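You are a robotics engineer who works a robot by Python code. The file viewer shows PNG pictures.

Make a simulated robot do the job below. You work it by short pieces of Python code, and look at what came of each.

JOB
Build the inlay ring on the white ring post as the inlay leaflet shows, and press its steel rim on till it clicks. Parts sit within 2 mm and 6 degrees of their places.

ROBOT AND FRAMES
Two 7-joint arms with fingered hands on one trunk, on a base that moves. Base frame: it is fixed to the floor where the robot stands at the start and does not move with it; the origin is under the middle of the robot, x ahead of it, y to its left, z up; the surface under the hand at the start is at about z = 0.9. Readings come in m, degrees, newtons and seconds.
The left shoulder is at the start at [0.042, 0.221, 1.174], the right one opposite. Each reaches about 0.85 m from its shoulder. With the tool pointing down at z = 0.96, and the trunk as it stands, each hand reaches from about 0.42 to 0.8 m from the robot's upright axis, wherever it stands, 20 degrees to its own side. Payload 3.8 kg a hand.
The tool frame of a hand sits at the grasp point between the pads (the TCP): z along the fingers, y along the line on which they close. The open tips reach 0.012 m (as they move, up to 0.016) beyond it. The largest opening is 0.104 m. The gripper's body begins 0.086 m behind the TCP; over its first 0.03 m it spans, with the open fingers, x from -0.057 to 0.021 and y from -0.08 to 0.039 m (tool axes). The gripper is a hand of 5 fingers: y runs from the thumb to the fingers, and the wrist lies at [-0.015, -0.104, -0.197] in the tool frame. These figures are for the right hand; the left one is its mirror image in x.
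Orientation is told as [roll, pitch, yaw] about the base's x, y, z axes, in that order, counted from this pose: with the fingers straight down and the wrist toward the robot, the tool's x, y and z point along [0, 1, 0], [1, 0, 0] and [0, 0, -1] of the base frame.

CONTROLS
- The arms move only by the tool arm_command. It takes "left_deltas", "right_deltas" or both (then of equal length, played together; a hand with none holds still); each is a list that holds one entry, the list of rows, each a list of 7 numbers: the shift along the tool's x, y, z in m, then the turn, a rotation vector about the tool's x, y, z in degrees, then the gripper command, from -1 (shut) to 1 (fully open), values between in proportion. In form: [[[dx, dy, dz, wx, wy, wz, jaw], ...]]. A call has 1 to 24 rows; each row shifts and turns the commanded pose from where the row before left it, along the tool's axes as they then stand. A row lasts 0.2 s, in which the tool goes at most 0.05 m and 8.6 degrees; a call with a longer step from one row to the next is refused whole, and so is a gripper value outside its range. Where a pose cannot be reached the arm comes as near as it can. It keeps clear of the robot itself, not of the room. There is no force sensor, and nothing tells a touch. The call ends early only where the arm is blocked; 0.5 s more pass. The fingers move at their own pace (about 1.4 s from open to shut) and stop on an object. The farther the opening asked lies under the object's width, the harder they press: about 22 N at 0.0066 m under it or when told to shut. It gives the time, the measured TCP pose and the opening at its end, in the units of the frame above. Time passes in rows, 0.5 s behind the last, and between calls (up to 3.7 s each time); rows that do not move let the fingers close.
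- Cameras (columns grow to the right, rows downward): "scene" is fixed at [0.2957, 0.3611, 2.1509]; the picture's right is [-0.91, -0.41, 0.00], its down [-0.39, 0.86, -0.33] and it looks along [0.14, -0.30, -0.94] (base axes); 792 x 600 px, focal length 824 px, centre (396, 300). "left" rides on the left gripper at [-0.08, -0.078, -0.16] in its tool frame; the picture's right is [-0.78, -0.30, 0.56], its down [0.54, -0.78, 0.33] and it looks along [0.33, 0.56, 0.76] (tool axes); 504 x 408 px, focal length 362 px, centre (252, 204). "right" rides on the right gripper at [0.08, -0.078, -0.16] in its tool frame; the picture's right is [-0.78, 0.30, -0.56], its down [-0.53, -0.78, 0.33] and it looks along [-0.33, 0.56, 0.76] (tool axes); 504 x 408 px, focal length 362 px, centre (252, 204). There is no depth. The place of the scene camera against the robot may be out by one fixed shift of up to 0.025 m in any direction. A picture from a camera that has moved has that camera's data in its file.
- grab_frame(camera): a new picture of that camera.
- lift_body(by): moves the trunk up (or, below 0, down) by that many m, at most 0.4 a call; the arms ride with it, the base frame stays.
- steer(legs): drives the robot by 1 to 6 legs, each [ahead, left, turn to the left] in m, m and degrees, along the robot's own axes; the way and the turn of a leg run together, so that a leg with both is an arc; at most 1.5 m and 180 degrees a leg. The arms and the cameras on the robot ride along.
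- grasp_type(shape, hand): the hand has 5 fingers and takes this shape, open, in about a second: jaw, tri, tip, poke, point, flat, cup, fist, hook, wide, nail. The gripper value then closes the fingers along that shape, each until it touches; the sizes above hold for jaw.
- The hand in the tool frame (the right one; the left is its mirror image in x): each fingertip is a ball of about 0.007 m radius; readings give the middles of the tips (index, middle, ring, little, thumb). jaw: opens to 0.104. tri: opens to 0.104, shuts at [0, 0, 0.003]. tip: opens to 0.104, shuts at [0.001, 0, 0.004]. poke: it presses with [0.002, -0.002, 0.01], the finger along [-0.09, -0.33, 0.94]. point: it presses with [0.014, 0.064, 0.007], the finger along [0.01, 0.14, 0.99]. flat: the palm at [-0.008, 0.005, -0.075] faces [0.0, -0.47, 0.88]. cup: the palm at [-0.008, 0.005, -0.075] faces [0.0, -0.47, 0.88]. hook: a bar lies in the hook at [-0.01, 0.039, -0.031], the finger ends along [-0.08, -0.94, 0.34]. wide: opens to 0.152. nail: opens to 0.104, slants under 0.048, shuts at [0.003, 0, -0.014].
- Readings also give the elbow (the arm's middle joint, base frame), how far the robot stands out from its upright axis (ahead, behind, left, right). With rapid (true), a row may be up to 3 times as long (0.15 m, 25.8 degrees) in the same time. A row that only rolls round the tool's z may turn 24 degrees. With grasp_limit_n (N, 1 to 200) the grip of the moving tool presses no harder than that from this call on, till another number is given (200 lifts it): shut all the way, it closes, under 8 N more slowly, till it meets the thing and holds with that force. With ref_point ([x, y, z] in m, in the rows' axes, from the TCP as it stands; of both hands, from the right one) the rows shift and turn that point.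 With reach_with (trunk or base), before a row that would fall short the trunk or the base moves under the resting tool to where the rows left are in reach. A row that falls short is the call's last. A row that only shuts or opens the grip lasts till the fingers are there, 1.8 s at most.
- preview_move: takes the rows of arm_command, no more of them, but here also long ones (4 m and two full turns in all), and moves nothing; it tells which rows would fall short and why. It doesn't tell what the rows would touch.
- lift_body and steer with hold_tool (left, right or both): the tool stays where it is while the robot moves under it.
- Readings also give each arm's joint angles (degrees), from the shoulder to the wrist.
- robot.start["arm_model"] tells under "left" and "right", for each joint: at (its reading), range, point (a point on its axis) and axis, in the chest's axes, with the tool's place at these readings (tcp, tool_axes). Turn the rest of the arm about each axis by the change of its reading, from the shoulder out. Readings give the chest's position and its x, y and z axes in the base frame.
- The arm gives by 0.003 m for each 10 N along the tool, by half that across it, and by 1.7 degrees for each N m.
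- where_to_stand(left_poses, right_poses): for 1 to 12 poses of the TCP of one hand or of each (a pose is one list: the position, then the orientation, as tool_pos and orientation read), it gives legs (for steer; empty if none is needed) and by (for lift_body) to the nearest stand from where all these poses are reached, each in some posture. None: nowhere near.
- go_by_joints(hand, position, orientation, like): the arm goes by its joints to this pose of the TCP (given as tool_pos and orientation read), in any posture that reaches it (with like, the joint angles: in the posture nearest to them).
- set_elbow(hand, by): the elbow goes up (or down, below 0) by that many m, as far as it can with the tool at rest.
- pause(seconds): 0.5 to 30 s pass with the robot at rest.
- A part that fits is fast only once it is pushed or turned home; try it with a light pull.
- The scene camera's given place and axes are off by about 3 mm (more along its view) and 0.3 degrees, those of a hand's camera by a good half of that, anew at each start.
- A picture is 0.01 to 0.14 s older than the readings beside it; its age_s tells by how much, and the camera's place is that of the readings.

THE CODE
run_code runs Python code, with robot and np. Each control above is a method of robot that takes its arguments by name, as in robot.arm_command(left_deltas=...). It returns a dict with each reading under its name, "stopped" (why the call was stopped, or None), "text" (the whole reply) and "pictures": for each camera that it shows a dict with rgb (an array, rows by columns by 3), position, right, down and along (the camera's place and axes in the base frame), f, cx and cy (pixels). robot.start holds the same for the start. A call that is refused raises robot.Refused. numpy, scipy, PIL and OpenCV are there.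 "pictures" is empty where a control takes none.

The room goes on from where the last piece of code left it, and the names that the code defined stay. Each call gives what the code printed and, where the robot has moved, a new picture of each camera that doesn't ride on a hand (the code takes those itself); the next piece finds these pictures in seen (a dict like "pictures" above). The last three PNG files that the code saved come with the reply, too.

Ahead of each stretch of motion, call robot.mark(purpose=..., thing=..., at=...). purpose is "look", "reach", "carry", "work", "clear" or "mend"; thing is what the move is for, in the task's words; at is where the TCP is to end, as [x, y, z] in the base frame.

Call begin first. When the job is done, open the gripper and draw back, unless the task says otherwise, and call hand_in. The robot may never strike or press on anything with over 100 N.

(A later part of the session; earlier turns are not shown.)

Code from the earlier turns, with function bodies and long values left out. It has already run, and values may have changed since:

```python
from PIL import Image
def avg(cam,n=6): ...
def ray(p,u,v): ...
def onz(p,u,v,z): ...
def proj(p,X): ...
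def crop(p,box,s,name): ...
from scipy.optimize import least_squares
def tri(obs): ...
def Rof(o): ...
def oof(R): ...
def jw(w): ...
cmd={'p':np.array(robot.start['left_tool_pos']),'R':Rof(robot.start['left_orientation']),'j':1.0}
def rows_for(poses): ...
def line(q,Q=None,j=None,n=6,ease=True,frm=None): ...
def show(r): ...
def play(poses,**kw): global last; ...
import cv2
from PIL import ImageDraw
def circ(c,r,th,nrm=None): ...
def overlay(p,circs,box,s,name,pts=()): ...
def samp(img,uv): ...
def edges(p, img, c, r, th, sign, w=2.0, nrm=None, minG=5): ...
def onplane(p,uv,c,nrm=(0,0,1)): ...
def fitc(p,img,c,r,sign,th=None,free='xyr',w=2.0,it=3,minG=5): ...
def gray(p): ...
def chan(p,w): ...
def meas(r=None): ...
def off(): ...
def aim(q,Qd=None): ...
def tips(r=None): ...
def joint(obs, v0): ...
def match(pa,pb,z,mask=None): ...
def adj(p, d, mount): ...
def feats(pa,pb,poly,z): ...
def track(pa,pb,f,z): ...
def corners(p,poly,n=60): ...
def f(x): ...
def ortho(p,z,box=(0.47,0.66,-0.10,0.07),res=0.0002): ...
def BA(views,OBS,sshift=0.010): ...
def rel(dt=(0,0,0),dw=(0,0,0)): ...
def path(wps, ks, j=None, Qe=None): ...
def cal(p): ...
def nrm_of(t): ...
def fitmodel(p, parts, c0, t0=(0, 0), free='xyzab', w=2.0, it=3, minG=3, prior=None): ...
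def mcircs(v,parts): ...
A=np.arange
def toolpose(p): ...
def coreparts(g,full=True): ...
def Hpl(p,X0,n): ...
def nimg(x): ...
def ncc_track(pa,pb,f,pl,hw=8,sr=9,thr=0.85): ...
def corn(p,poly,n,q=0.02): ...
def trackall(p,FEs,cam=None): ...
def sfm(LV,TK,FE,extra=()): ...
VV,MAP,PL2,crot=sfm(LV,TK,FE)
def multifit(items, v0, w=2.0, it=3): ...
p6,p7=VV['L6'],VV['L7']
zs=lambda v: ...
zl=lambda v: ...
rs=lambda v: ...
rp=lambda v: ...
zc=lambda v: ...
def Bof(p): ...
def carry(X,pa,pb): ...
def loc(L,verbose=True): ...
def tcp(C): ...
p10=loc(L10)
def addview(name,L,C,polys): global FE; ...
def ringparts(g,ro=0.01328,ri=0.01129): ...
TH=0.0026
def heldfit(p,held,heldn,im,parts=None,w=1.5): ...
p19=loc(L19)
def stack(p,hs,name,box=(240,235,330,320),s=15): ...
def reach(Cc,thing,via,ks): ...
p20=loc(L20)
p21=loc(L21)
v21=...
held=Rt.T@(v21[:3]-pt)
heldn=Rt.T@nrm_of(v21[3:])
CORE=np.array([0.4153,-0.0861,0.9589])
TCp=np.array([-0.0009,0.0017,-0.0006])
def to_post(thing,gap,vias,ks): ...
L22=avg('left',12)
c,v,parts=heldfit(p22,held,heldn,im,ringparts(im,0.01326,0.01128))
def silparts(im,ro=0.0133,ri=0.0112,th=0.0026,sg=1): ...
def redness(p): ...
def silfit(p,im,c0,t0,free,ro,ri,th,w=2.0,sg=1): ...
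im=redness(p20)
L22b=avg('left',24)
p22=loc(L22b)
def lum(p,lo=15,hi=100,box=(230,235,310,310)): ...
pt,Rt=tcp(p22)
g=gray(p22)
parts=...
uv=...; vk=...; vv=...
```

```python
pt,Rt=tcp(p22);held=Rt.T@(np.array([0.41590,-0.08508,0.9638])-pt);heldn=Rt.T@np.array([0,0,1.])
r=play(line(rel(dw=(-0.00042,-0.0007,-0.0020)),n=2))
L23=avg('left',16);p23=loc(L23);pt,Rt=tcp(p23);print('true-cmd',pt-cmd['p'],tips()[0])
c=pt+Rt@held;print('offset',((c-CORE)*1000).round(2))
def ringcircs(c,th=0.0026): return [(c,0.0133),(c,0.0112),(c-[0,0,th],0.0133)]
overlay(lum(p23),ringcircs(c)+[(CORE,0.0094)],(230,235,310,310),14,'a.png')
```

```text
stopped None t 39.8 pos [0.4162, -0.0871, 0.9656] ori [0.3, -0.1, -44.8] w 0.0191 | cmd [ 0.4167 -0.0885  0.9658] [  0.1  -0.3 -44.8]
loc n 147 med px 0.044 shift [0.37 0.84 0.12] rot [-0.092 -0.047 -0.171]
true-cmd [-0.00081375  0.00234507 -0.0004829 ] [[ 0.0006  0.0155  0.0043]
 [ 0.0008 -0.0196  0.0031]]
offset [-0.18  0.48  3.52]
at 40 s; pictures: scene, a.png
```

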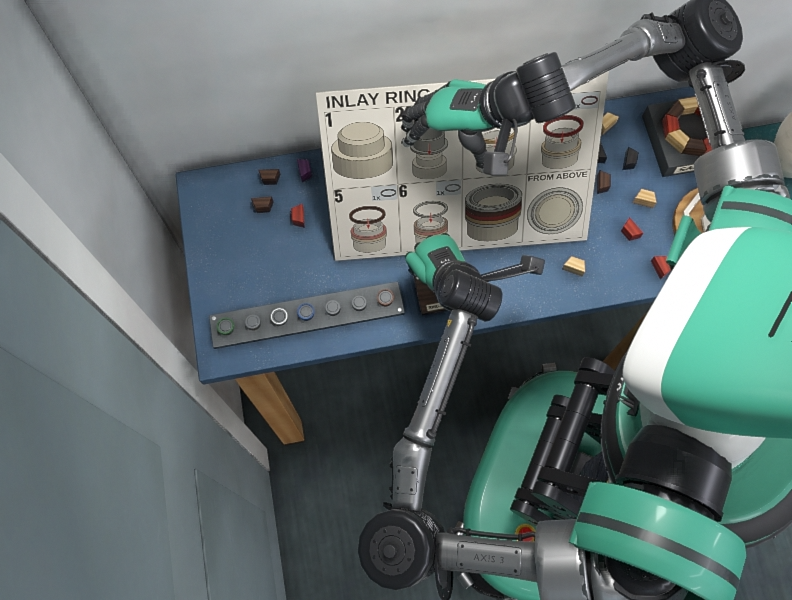

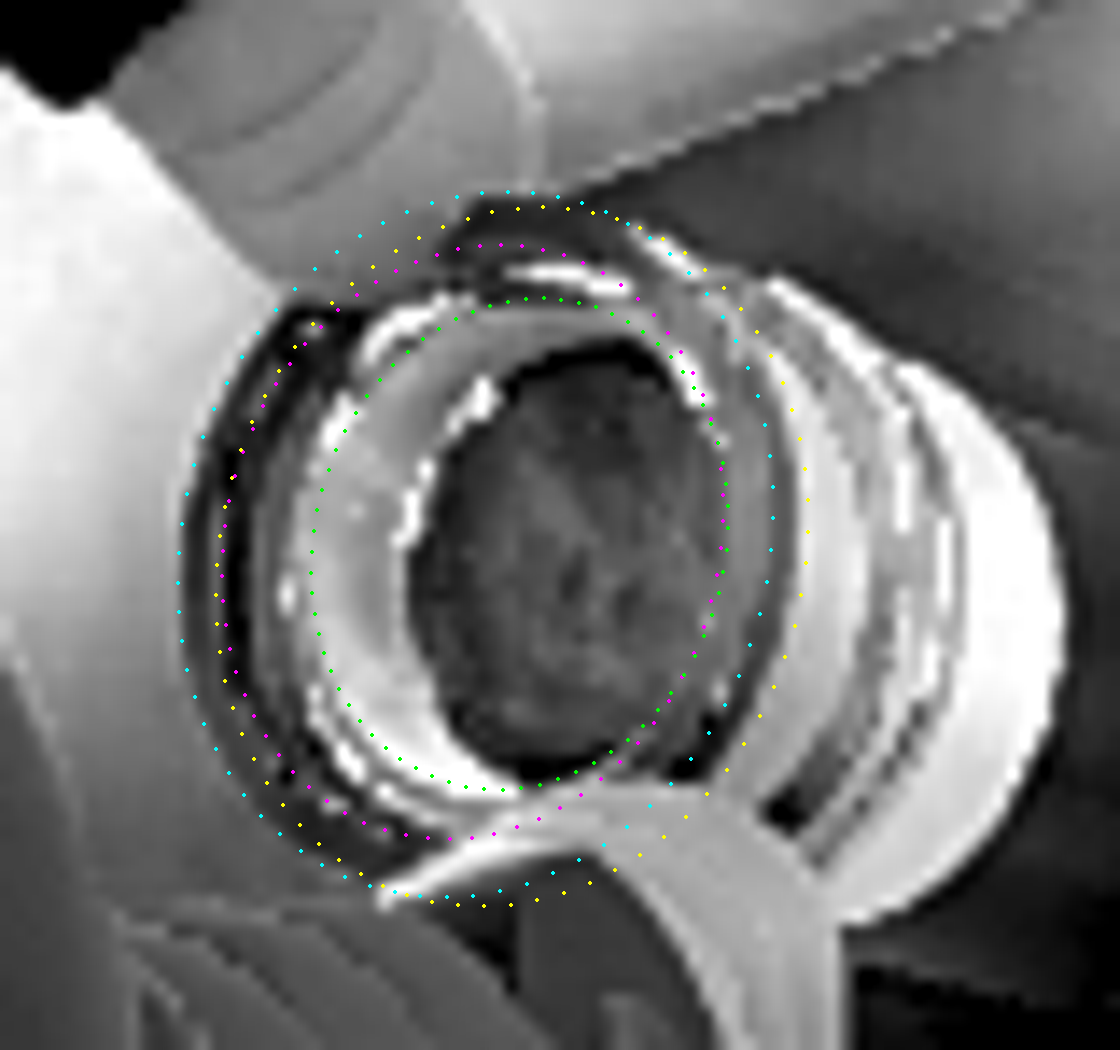

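```python
p0=cmd['p'].copy();d=np.array([0.0001,-0.0003,0])
r=play(path([p0+d+[0,0,-0.0007],p0+d+[0,0,-0.003],p0+d+[0,0,-0.0085]],[1,3,5]))
L24=avg('left',16);p24=loc(L24);pt,Rt=tcp(p24);print('true-cmd',pt-cmd['p'],tips()[0])
c=pt+Rt@held;print('offset',((c-CORE)*1000).round(2))
overlay(p24,ringcircs(c)+[(CORE,0.0094)],(230,235,310,310),14,'a.png')
```

```text
stopped None t 41.2 pos [0.4159, -0.0876, 0.9581] ori [0.3, -0.2, -44.8] w 0.0209 | cmd [ 0.4168 -0.0888  0.9573] [  0.1  -0.3 -44.8]
loc n 143 med px 0.041 shift [ 0.45  0.18 -1.26] rot [-0.049  0.002  0.013]
true-cmd [-0.00068019  0.0014929   0.00011124] [[-0.0001  0.0156  0.0041]
 [-0.0004 -0.0188  0.0024]]
offset [ 0.06 -0.68 -4.39]
at 41 s; pictures: scene, a.png
```

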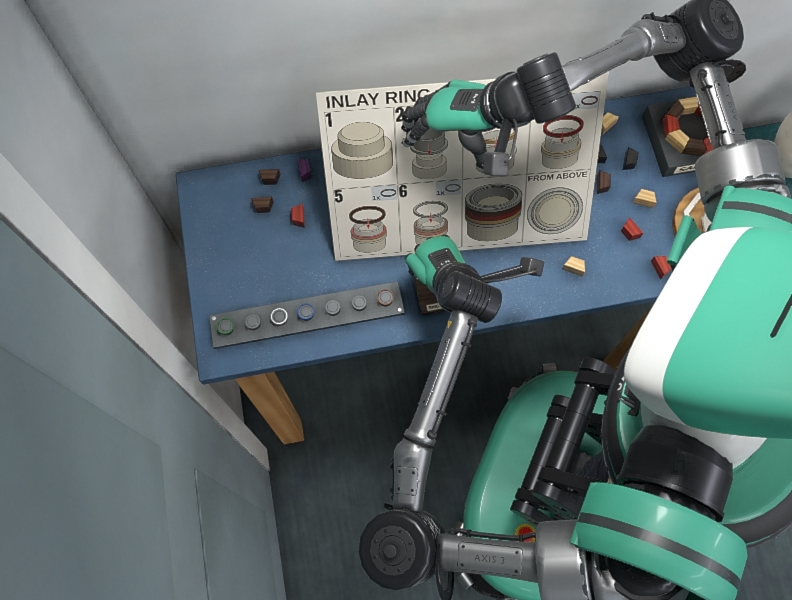

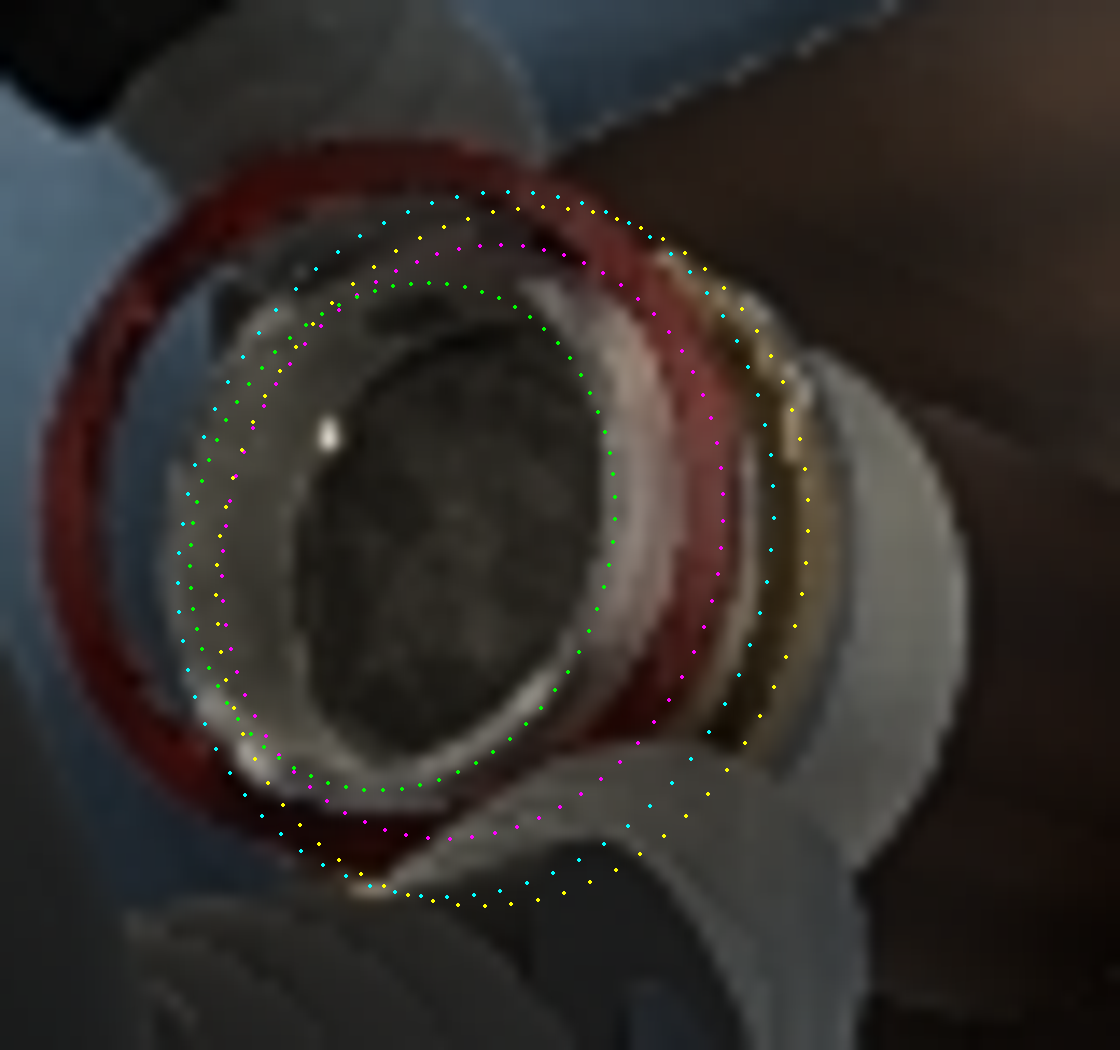

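```python
L24=avg('left',24);p24=loc(L24)
box=(220,225,310,310)
crop(p24,box,14,'a.png');crop(lum(p24,10,110),box,14,'b.png')
# hand-picked outline points (from the 14x crop at 230,235)
def px(l): return np.array(l,float)/14+[230,235]
outer_far=px([(400,137),(300,150),(230,178),(160,240),(100,325),(58,420),(42,520),(55,620),(100,720),(170,795),(260,850),(500,160),(580,198)])
inner_near=px([(670,480),(665,400),(640,335),(600,280),(660,600),(620,670),(570,725)])
def f(v):
    n=nrm_of(v[3:]);c=v[:3]
    return np.r_[(np.linalg.norm(onplane(p24,outer_far,c,n)-c,axis=1)-0.0133)*1000,(np.linalg.norm(onplane(p24,inner_near,c,n)-c,axis=1)-0.0112)*1000,(c[2]-0.96)/0.004]
for t0 in ((-0.3,0.2),(-0.3,-0.2),(0,0.4),(-0.5,0.0)):
    s=least_squares(f,[0.4153,-0.086,0.96,*t0],x_scale=[1e-3]*3+[0.05]*2);print(((s.x[:3]-CORE)*1000).round(2),np.degrees(np.arctan(s.x[3:])).round(1),s.cost)
vr=s.x;n=nrm_of(vr[3:])
overlay(p24,[(vr[:3],0.0133,n),(vr[:3],0.0112,n),(vr[:3]-0.0026*n,0.0133,n),(CORE,0.0094)],box,14,'c.png')
print(tips())
```

```text
loc n 143 med px 0.045 shift [ 0.45  0.12 -1.25] rot [-0.063 -0.003  0.015]
[ 0.05 -1.1   1.76] [-16.6  -2.1] 0.215989016189297
[ 0.05 -1.1   1.76] [-16.6  -2.1] 0.21598901620966837
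[ 0.05 -1.1   1.76] [-16.6  -2.1] 0.21598901618603256
[ 0.05 -1.1   1.76] [-16.6  -2.1] 0.21598901622297956
(array([[-0.0001,  0.0156,  0.0041],
       [-0.0004, -0.0188,  0.0024]]), array([[ 0.42692406, -0.09865804,  0.95405401],
       [ 0.40229311, -0.07463377,  0.95563233]]))
at 41 s; pictures: a.png, b.png, c.png
```

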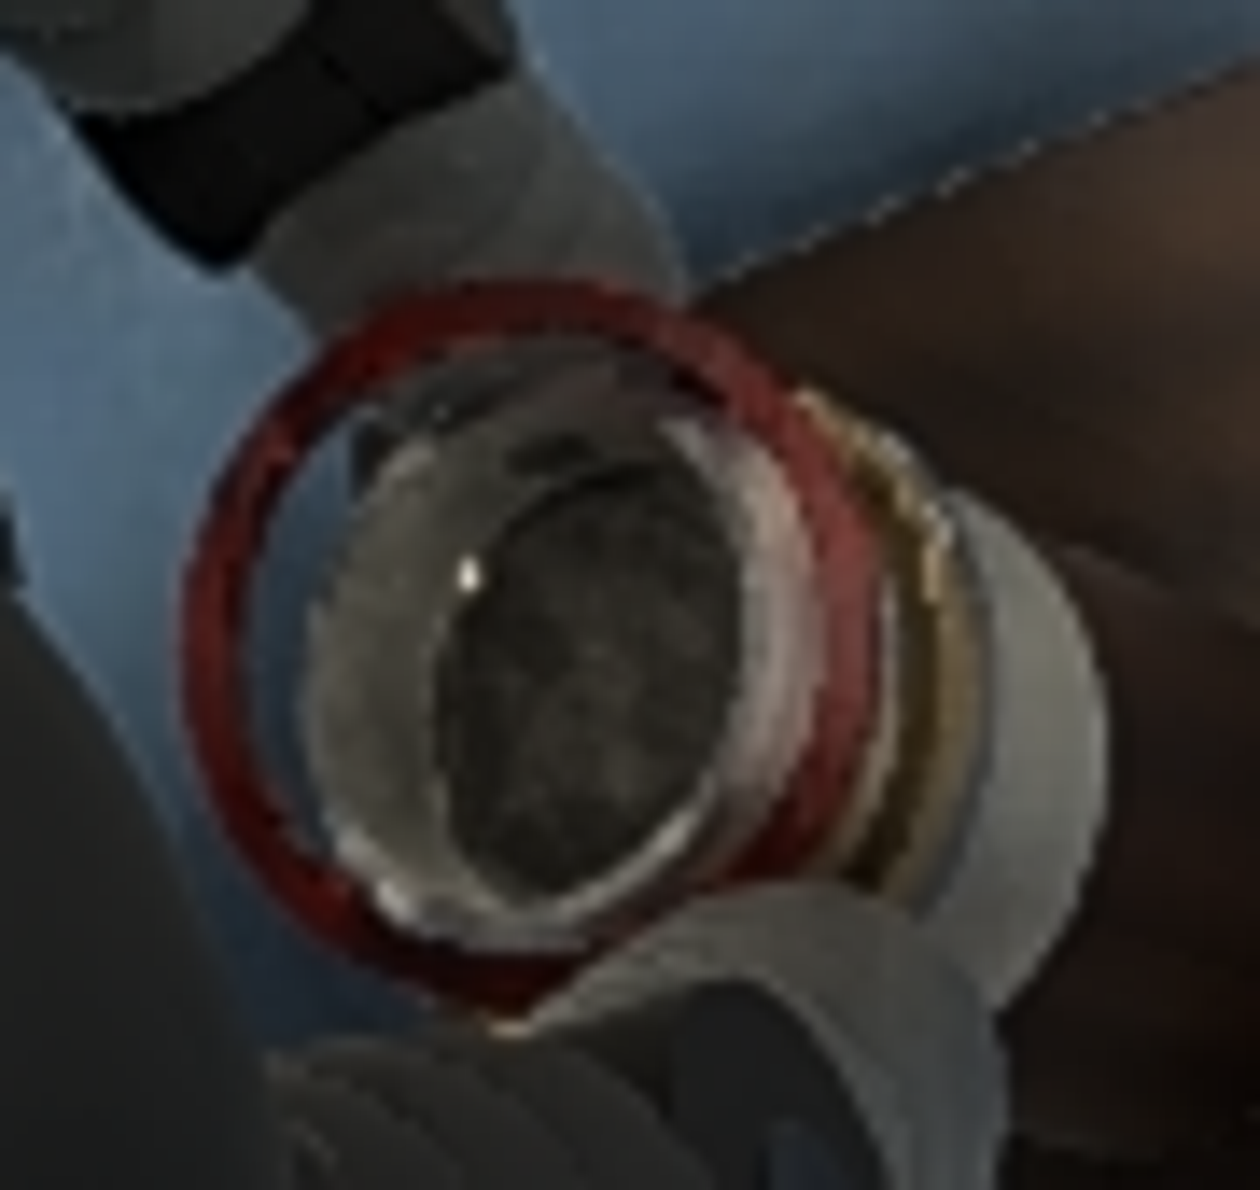

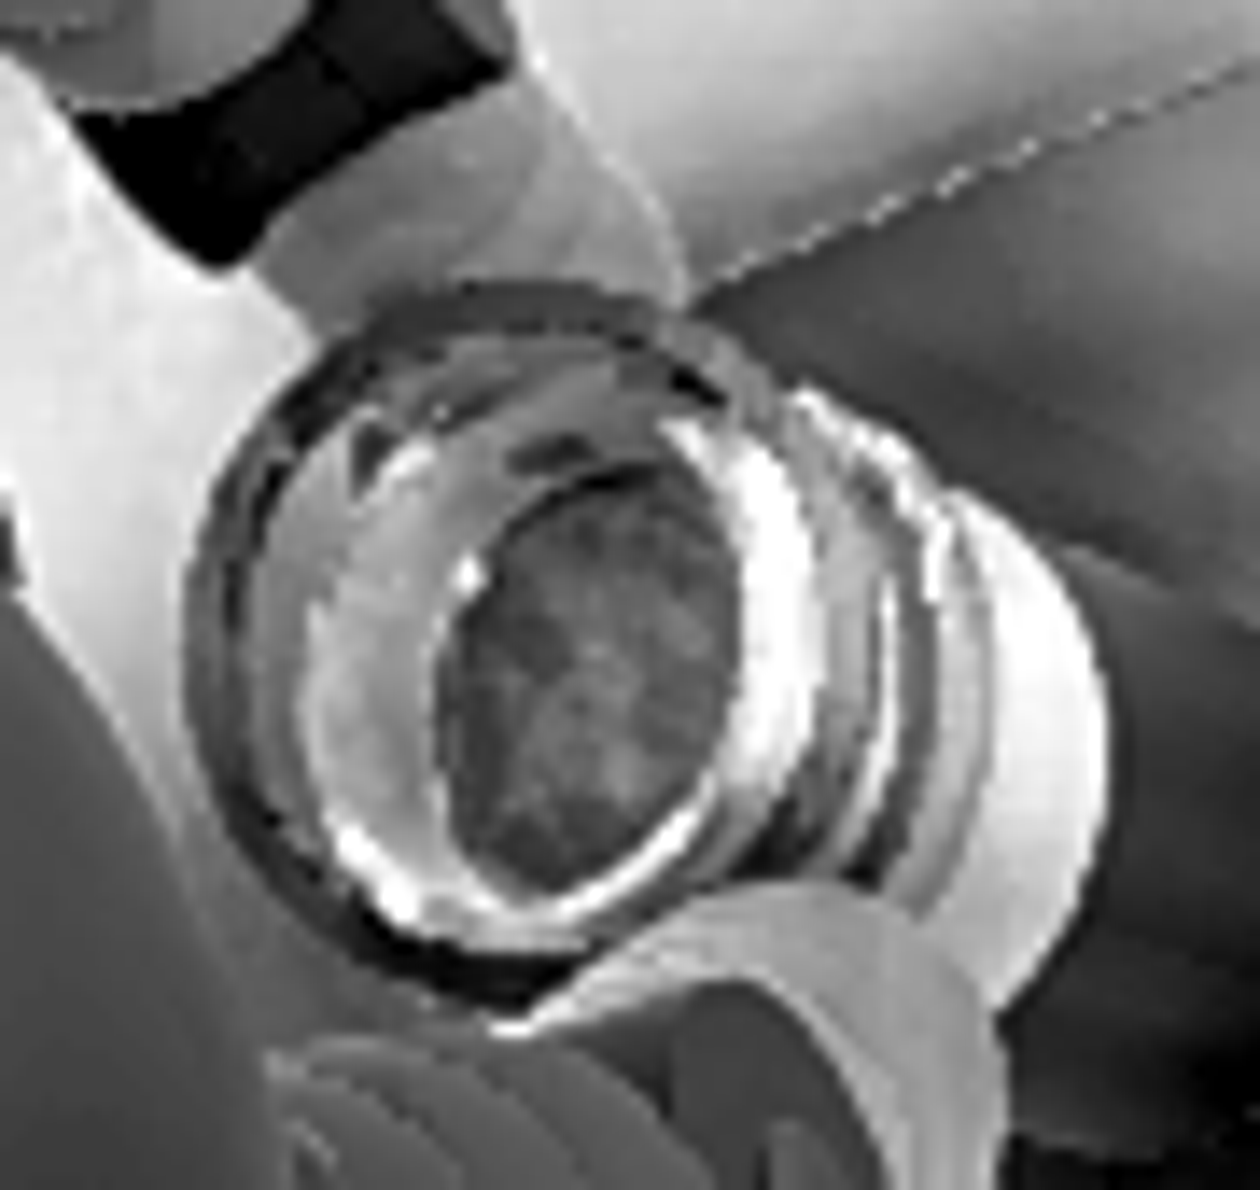

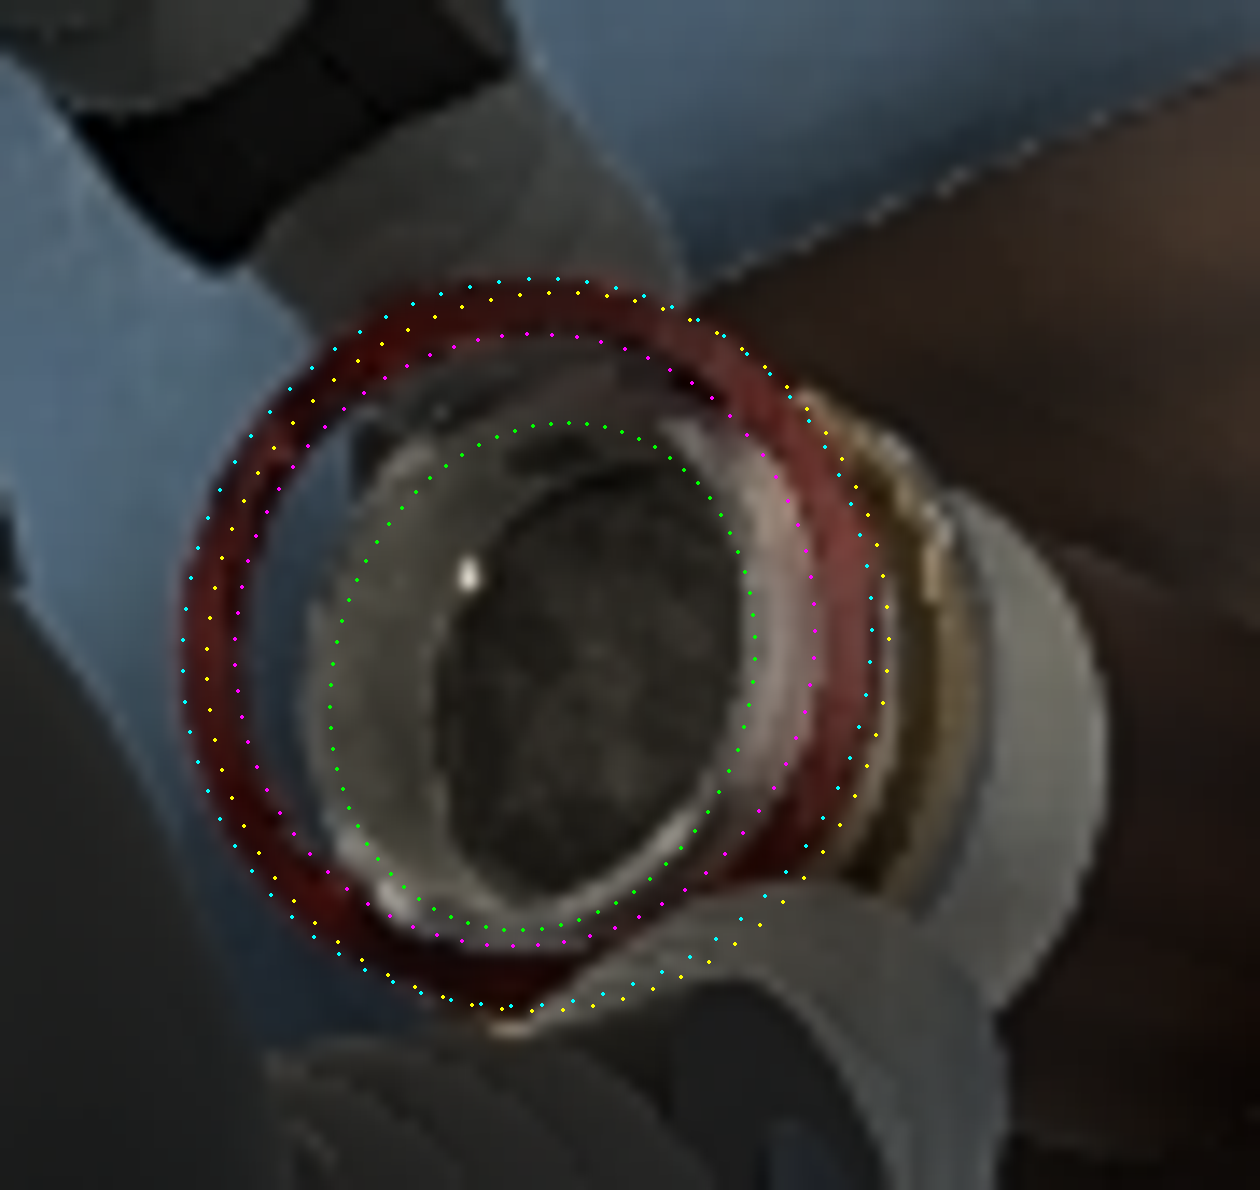

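```python
robot.mark(purpose="mend",thing="red inlay ring",at=tcp(p24)[0].round(4).tolist())
r=play([(cmd['p'],cmd['R'],jw(0.026)),(cmd['p'],cmd['R'],jw(0.031)),(cmd['p'],cmd['R'],jw(0.038))])
L25=avg('left',24);p25=loc(L25);pt,Rt=tcp(p25);print(pt,'true-cmd',pt-cmd['p'],tips()[0])
crop(p25,box,14,'a.png')
```

```text
stopped None t 43.0 pos [0.4158, -0.088, 0.9558] ori [0.3, -0.1, -44.8] w 0.0375 | cmd [ 0.4168 -0.0888  0.9573] [  0.1  -0.3 -44.8]
loc n 144 med px 0.046 shift [ 1.19 -0.59  0.03] rot [-0.074 -0.006  0.018]
[ 0.41628616 -0.08715377  0.9564511 ] true-cmd [-0.00053774  0.00165151 -0.00085296] [[-0.0001  0.026   0.0041]
 [-0.0004 -0.0268  0.0032]]
at 43 s; pictures: scene, a.png
```

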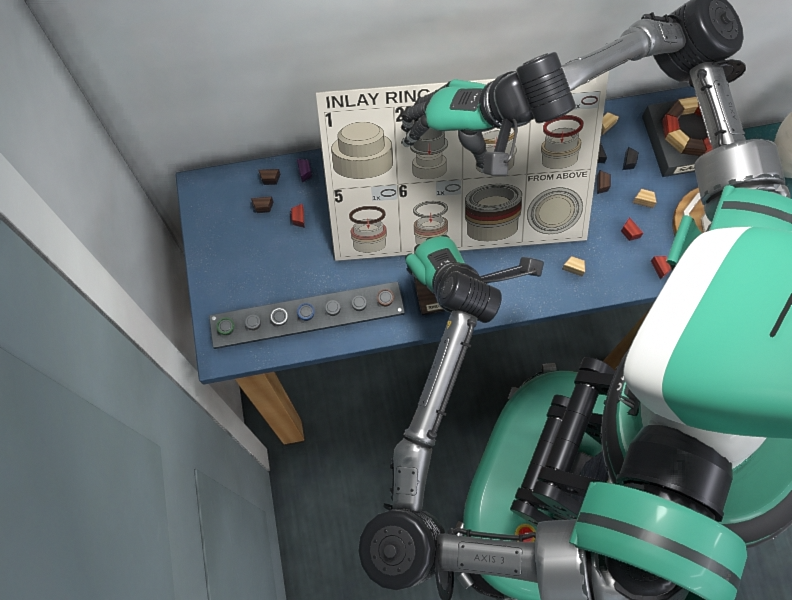

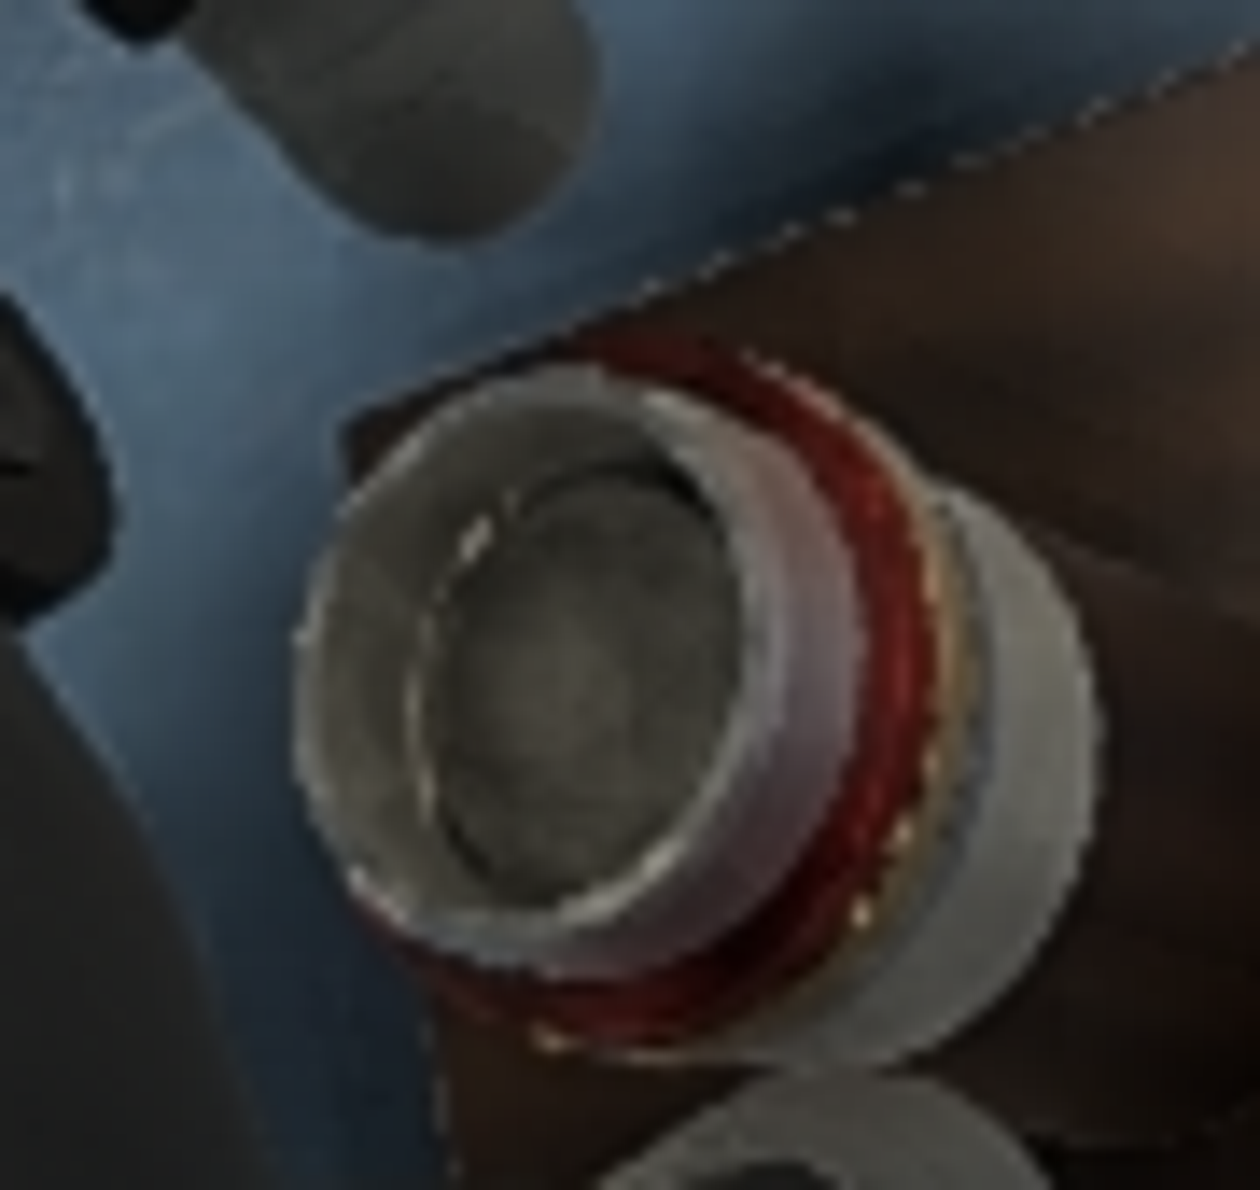

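```python
g=gray(p25)
v,e,uv=fitmodel(p25,[(0,0.00938,1,np.r_[A(100,260,4.)],g),(0,0.0105,-1,A(-40,60,4.),g)],CORE,free='xy',w=1.5);print('core',((v[:3]-CORE)*1000).round(2),e)
# radial profile on the near side: height at which a cylinder of radius r is seen
import matplotlib;matplotlib.use('Agg');import matplotlib.pyplot as plt
def profile(p,c,name,angs=A(165,216,5.)):
    zs_=np.arange(-0.026,0.012,0.0001);fig,ax=plt.subplots(figsize=(14,5))
    acc=0
    for a_ in np.radians(angs):
        X=np.c_[np.full_like(zs_,c[0]+0.0133*np.cos(a_)),np.full_like(zs_,c[1]+0.0133*np.sin(a_)),c[2]+zs_]
        uv=proj(p,X);acc=acc+np.stack([samp(p['rgb'][...,k].astype(float),uv) for k in range(3)],1)
    acc/=len(angs)
    for k,col in enumerate('rgb'): ax.plot(zs_*1000,acc[:,k],col)
    ax.plot(zs_*1000,acc@[.299,.587,.114],'k');ax.set_xticks(np.arange(-26,12,1));ax.grid();fig.tight_layout();fig.savefig(name);plt.close(fig)
profile(p25,CORE,'a.png');profile(p10,CORE,'b.png')
def leafortho(p,s0,s1,t0,t1,res=0.00015):
    X0,n=PL2['leaf'];a=np.cross([0,0,1],n);a/=np.linalg.norm(a);a*=np.sign(a@[-0.872,-0.489,0]);b=np.cross(n,a);b*=np.sign(b[2])
    S_,T_=np.meshgrid(np.arange(s0,s1,res),np.arange(t1,t0,-res));uv=proj(p,X0+S_[...,None]*a+T_[...,None]*b)
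    return cv2.remap(p['rgb'],(uv[...,0]-.5).astype(np.float32),(uv[...,1]-.5).astype(np.float32),cv2.INTER_CUBIC)
Image.fromarray((leafortho(p7,0.10,0.32,0.0,0.15)*1.4).clip(0,255).astype(np.uint8)).save('c.png')
```

```text
core [ 0.26 -0.24  0.  ] 0.1411909987851446
Traceback (most recent call last):
  File "code50", line 4, in <module>
    import matplotlib;matplotlib.use('Agg');import matplotlib.pyplot as plt
    ^^^^^^^^^^^^^^^^^
ModuleNotFoundError: No module named 'matplotlib'
at 43 s; pictures: none, as the robot has not moved
```

```python
def unroll(p,c,r=0.0133,z0=-0.026,z1=0.010,a0=120,a1=270):
    zs_=np.arange(z1,z0,-0.00004);an=np.radians(np.arange(a0,a1,0.3));AA,ZZ=np.meshgrid(an,zs_)
    uv=proj(p,np.stack([c[0]+r*np.cos(AA),c[1]+r*np.sin(AA),c[2]+ZZ],-1))
    im=cv2.remap(p['rgb'],(uv[...,0]-.5).astype(np.float32),(uv[...,1]-.5).astype(np.float32),cv2.INTER_CUBIC)
    im=Image.fromarray((im*1.7).clip(0,255).astype(np.uint8));d=ImageDraw.Draw(im)
    for z in range(int(z0*1000)+1,int(z1*1000)):
        y=(z1-z/1000)/0.00004;d.line([0,y,14,y],fill='cyan');d.text((16,y-5),str(z),fill='cyan');d.line([195,y,205,y],fill='cyan')
    return np.array(im)
Image.fromarray(np.hstack([unroll(p10,CORE),unroll(p19,CORE),unroll(p25,CORE)])).save('a.png')
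def leafortho(p,s0,s1,t0,t1,res=0.00015):
    X0,n=PL2['leaf'];a=np.cross([0,0,1],n);a/=np.linalg.norm(a);a*=np.sign(a@[-0.872,-0.489,0]);b=np.cross(n,a);b*=np.sign(b[2])
    S_,T_=np.meshgrid(np.arange(s0,s1,res),np.arange(t1,t0,-res));uv=proj(p,X0+S_[...,None]*a+T_[...,None]*b)
    return cv2.remap(p['rgb'],(uv[...,0]-.5).astype(np.float32),(uv[...,1]-.5).astype(np.float32),cv2.INTER_CUBIC)
Image.fromarray((leafortho(p7,0.10,0.32,0.0,0.15)*1.4).clip(0,255).astype(np.uint8)).save('c.png')
```

```text
at 43 s; pictures: a.png, c.png
```

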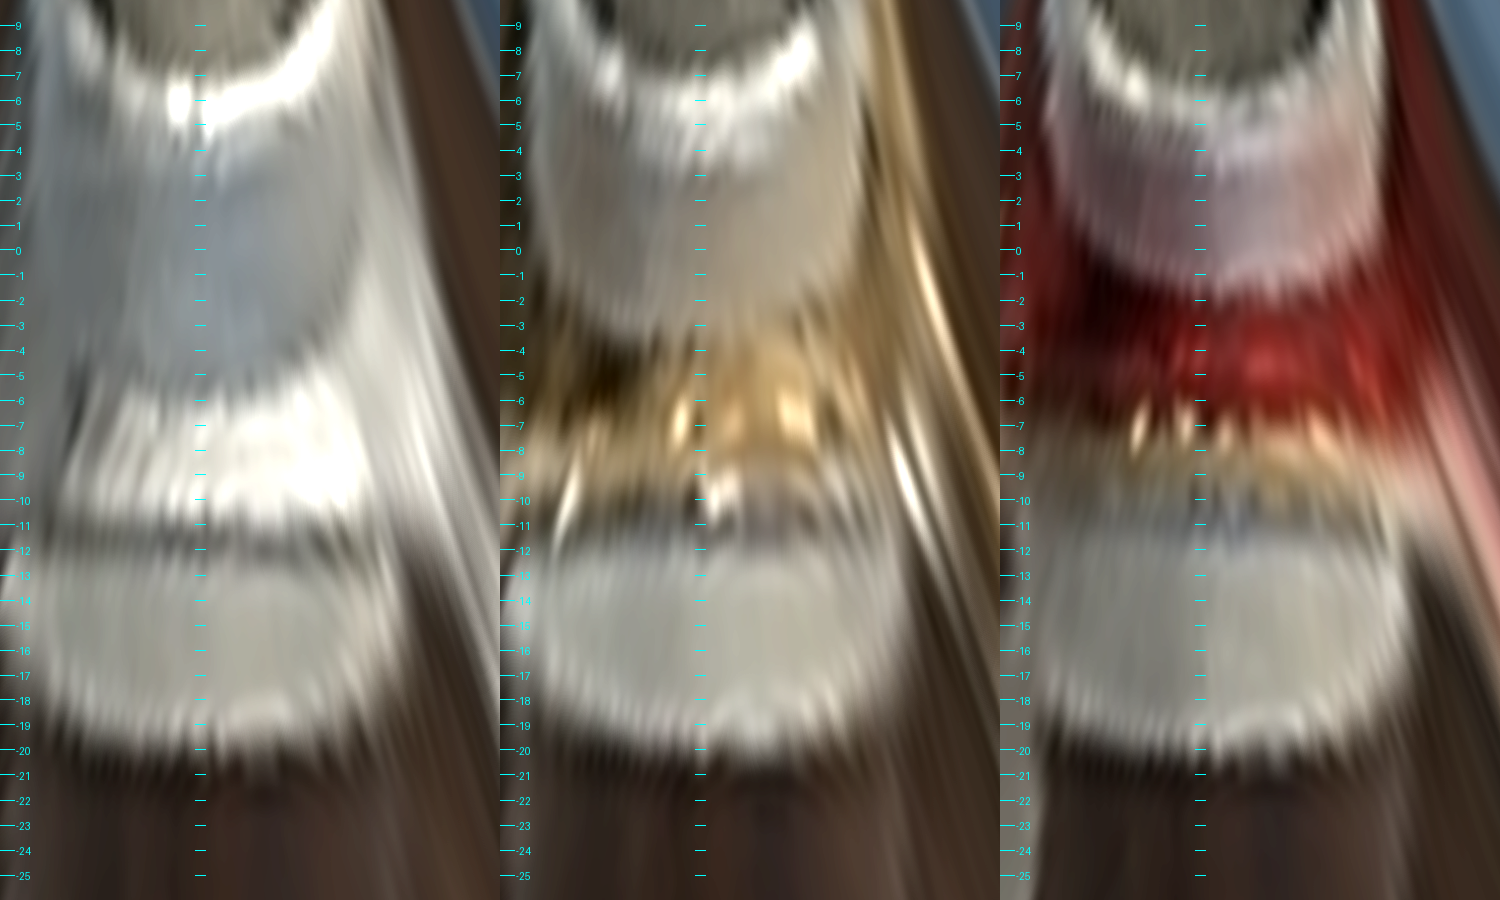

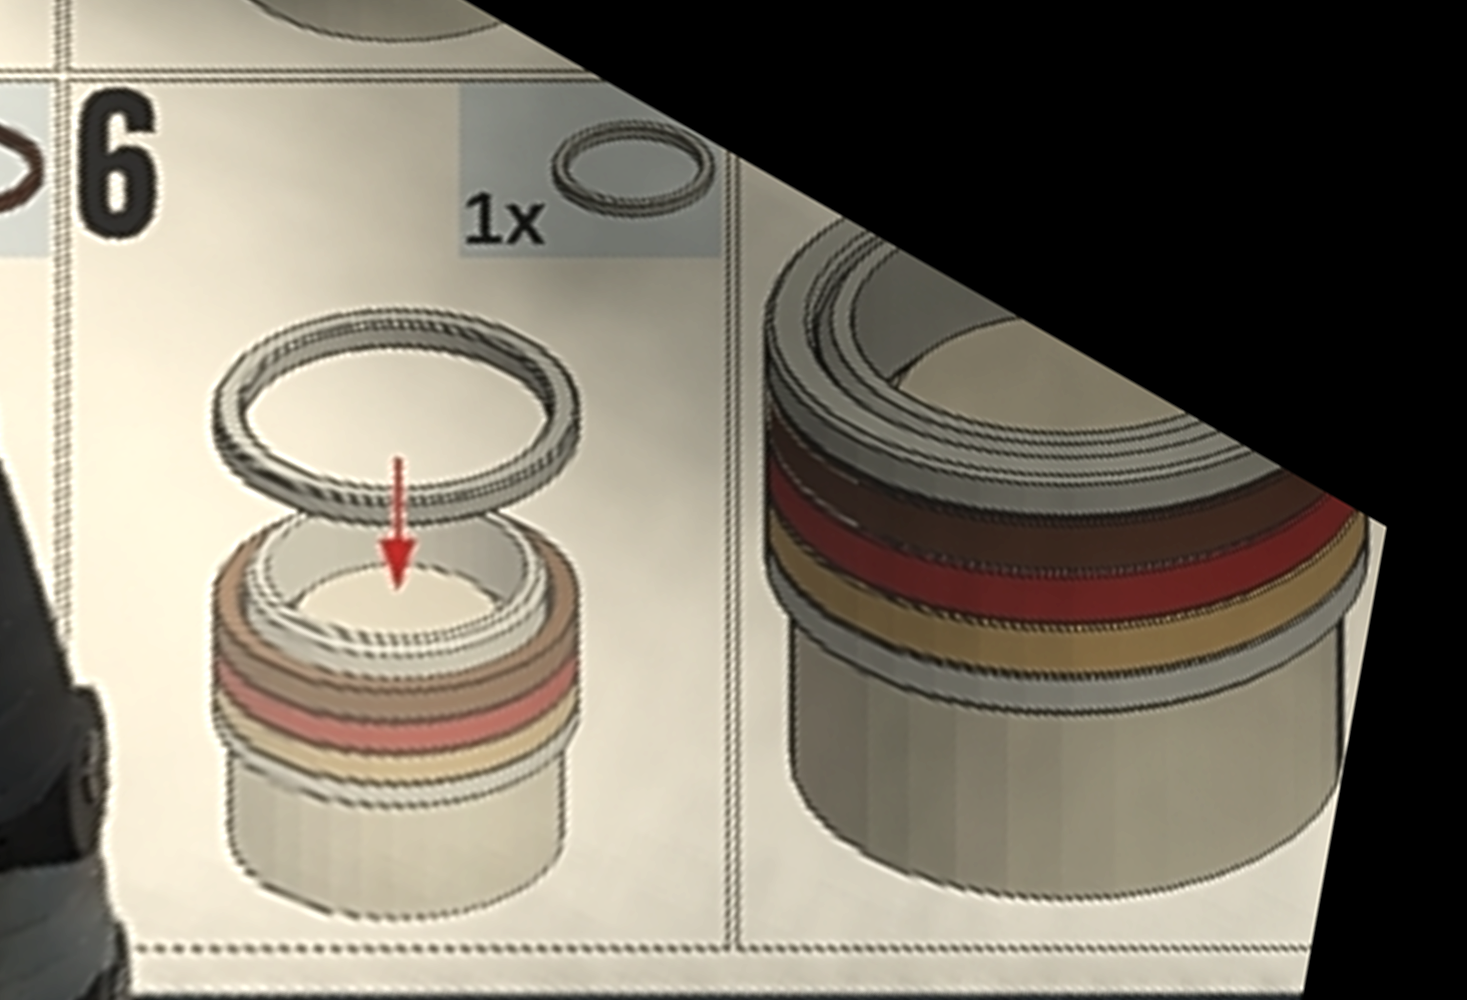

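```python
BROWN=np.array([0.4897,-0.0338,0.9236]);PIN=np.array([-0.0005,-0.0001,0.0042])
pt,Rt=tcp(p25);g_=BROWN-Rt@PIN;q=g_-np.array([-0.0010,0.0016,-0.0007]);p0=cmd['p'].copy()
robot.mark(purpose="reach",thing="brown inlay ring",at=g_.round(4).tolist())
r=play(path([p0+[0,0,0.017],[0.455,-0.060,0.976],q+[0,0,0.014],q],[3,5,9,12],j=[jw(0.038)]*4))
L26=avg('left',12);p26=loc(L26);pt,Rt=tcp(p26);print('true-cmd',pt-cmd['p'],tips()[0])
im=chan(p26,(1,0,0))
vo,e,uv=fitc(p26,im,[0.4897,-0.0338,0.92505],0.0133,-1,w=1.5,minG=2);vi,e2,uv=fitc(p26,im,vo[:3],0.0113,1,w=1.5,minG=2);print(vo.round(5),round(e,3),vi.round(5),round(e2,3))
print('ring mid in tool',(Rt.T@(np.r_[vo[:2],0.9236]-pt)*1000).round(2),(Rt.T@(BROWN-pt)*1000).round(2))
overlay(p26,[(vo[:3],vo[3]),(vi[:3],vi[3])],(215,215,335,335),11,'a.png')
crop(p26,(0,0,504,408),3,'b.png')
```

```text
stopped None t 45.7 pos [0.4903, -0.0338, 0.9278] ori [0.3, -0.1, -44.8] w 0.0379 | cmd [ 0.4911 -0.0351  0.9285] [  0.1  -0.3 -44.8]
loc n 55 med px 0.083 shift [1.4  0.5  0.54] rot [-0.002 -0.004 -0.033]
true-cmd [-0.00110254  0.00265261 -0.00034378] [[-0.0001  0.026   0.0041]
 [ 0.     -0.0267  0.0029]]
[ 0.48927 -0.03405  0.92505  0.0132 ] 0.172 [ 0.48891 -0.03422  0.92505  0.01136] 0.228
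ring mid in tool [-1.65  0.59  4.56] [-1.17  0.72  4.56]
at 46 s; pictures: scene, a.png, b.png
```

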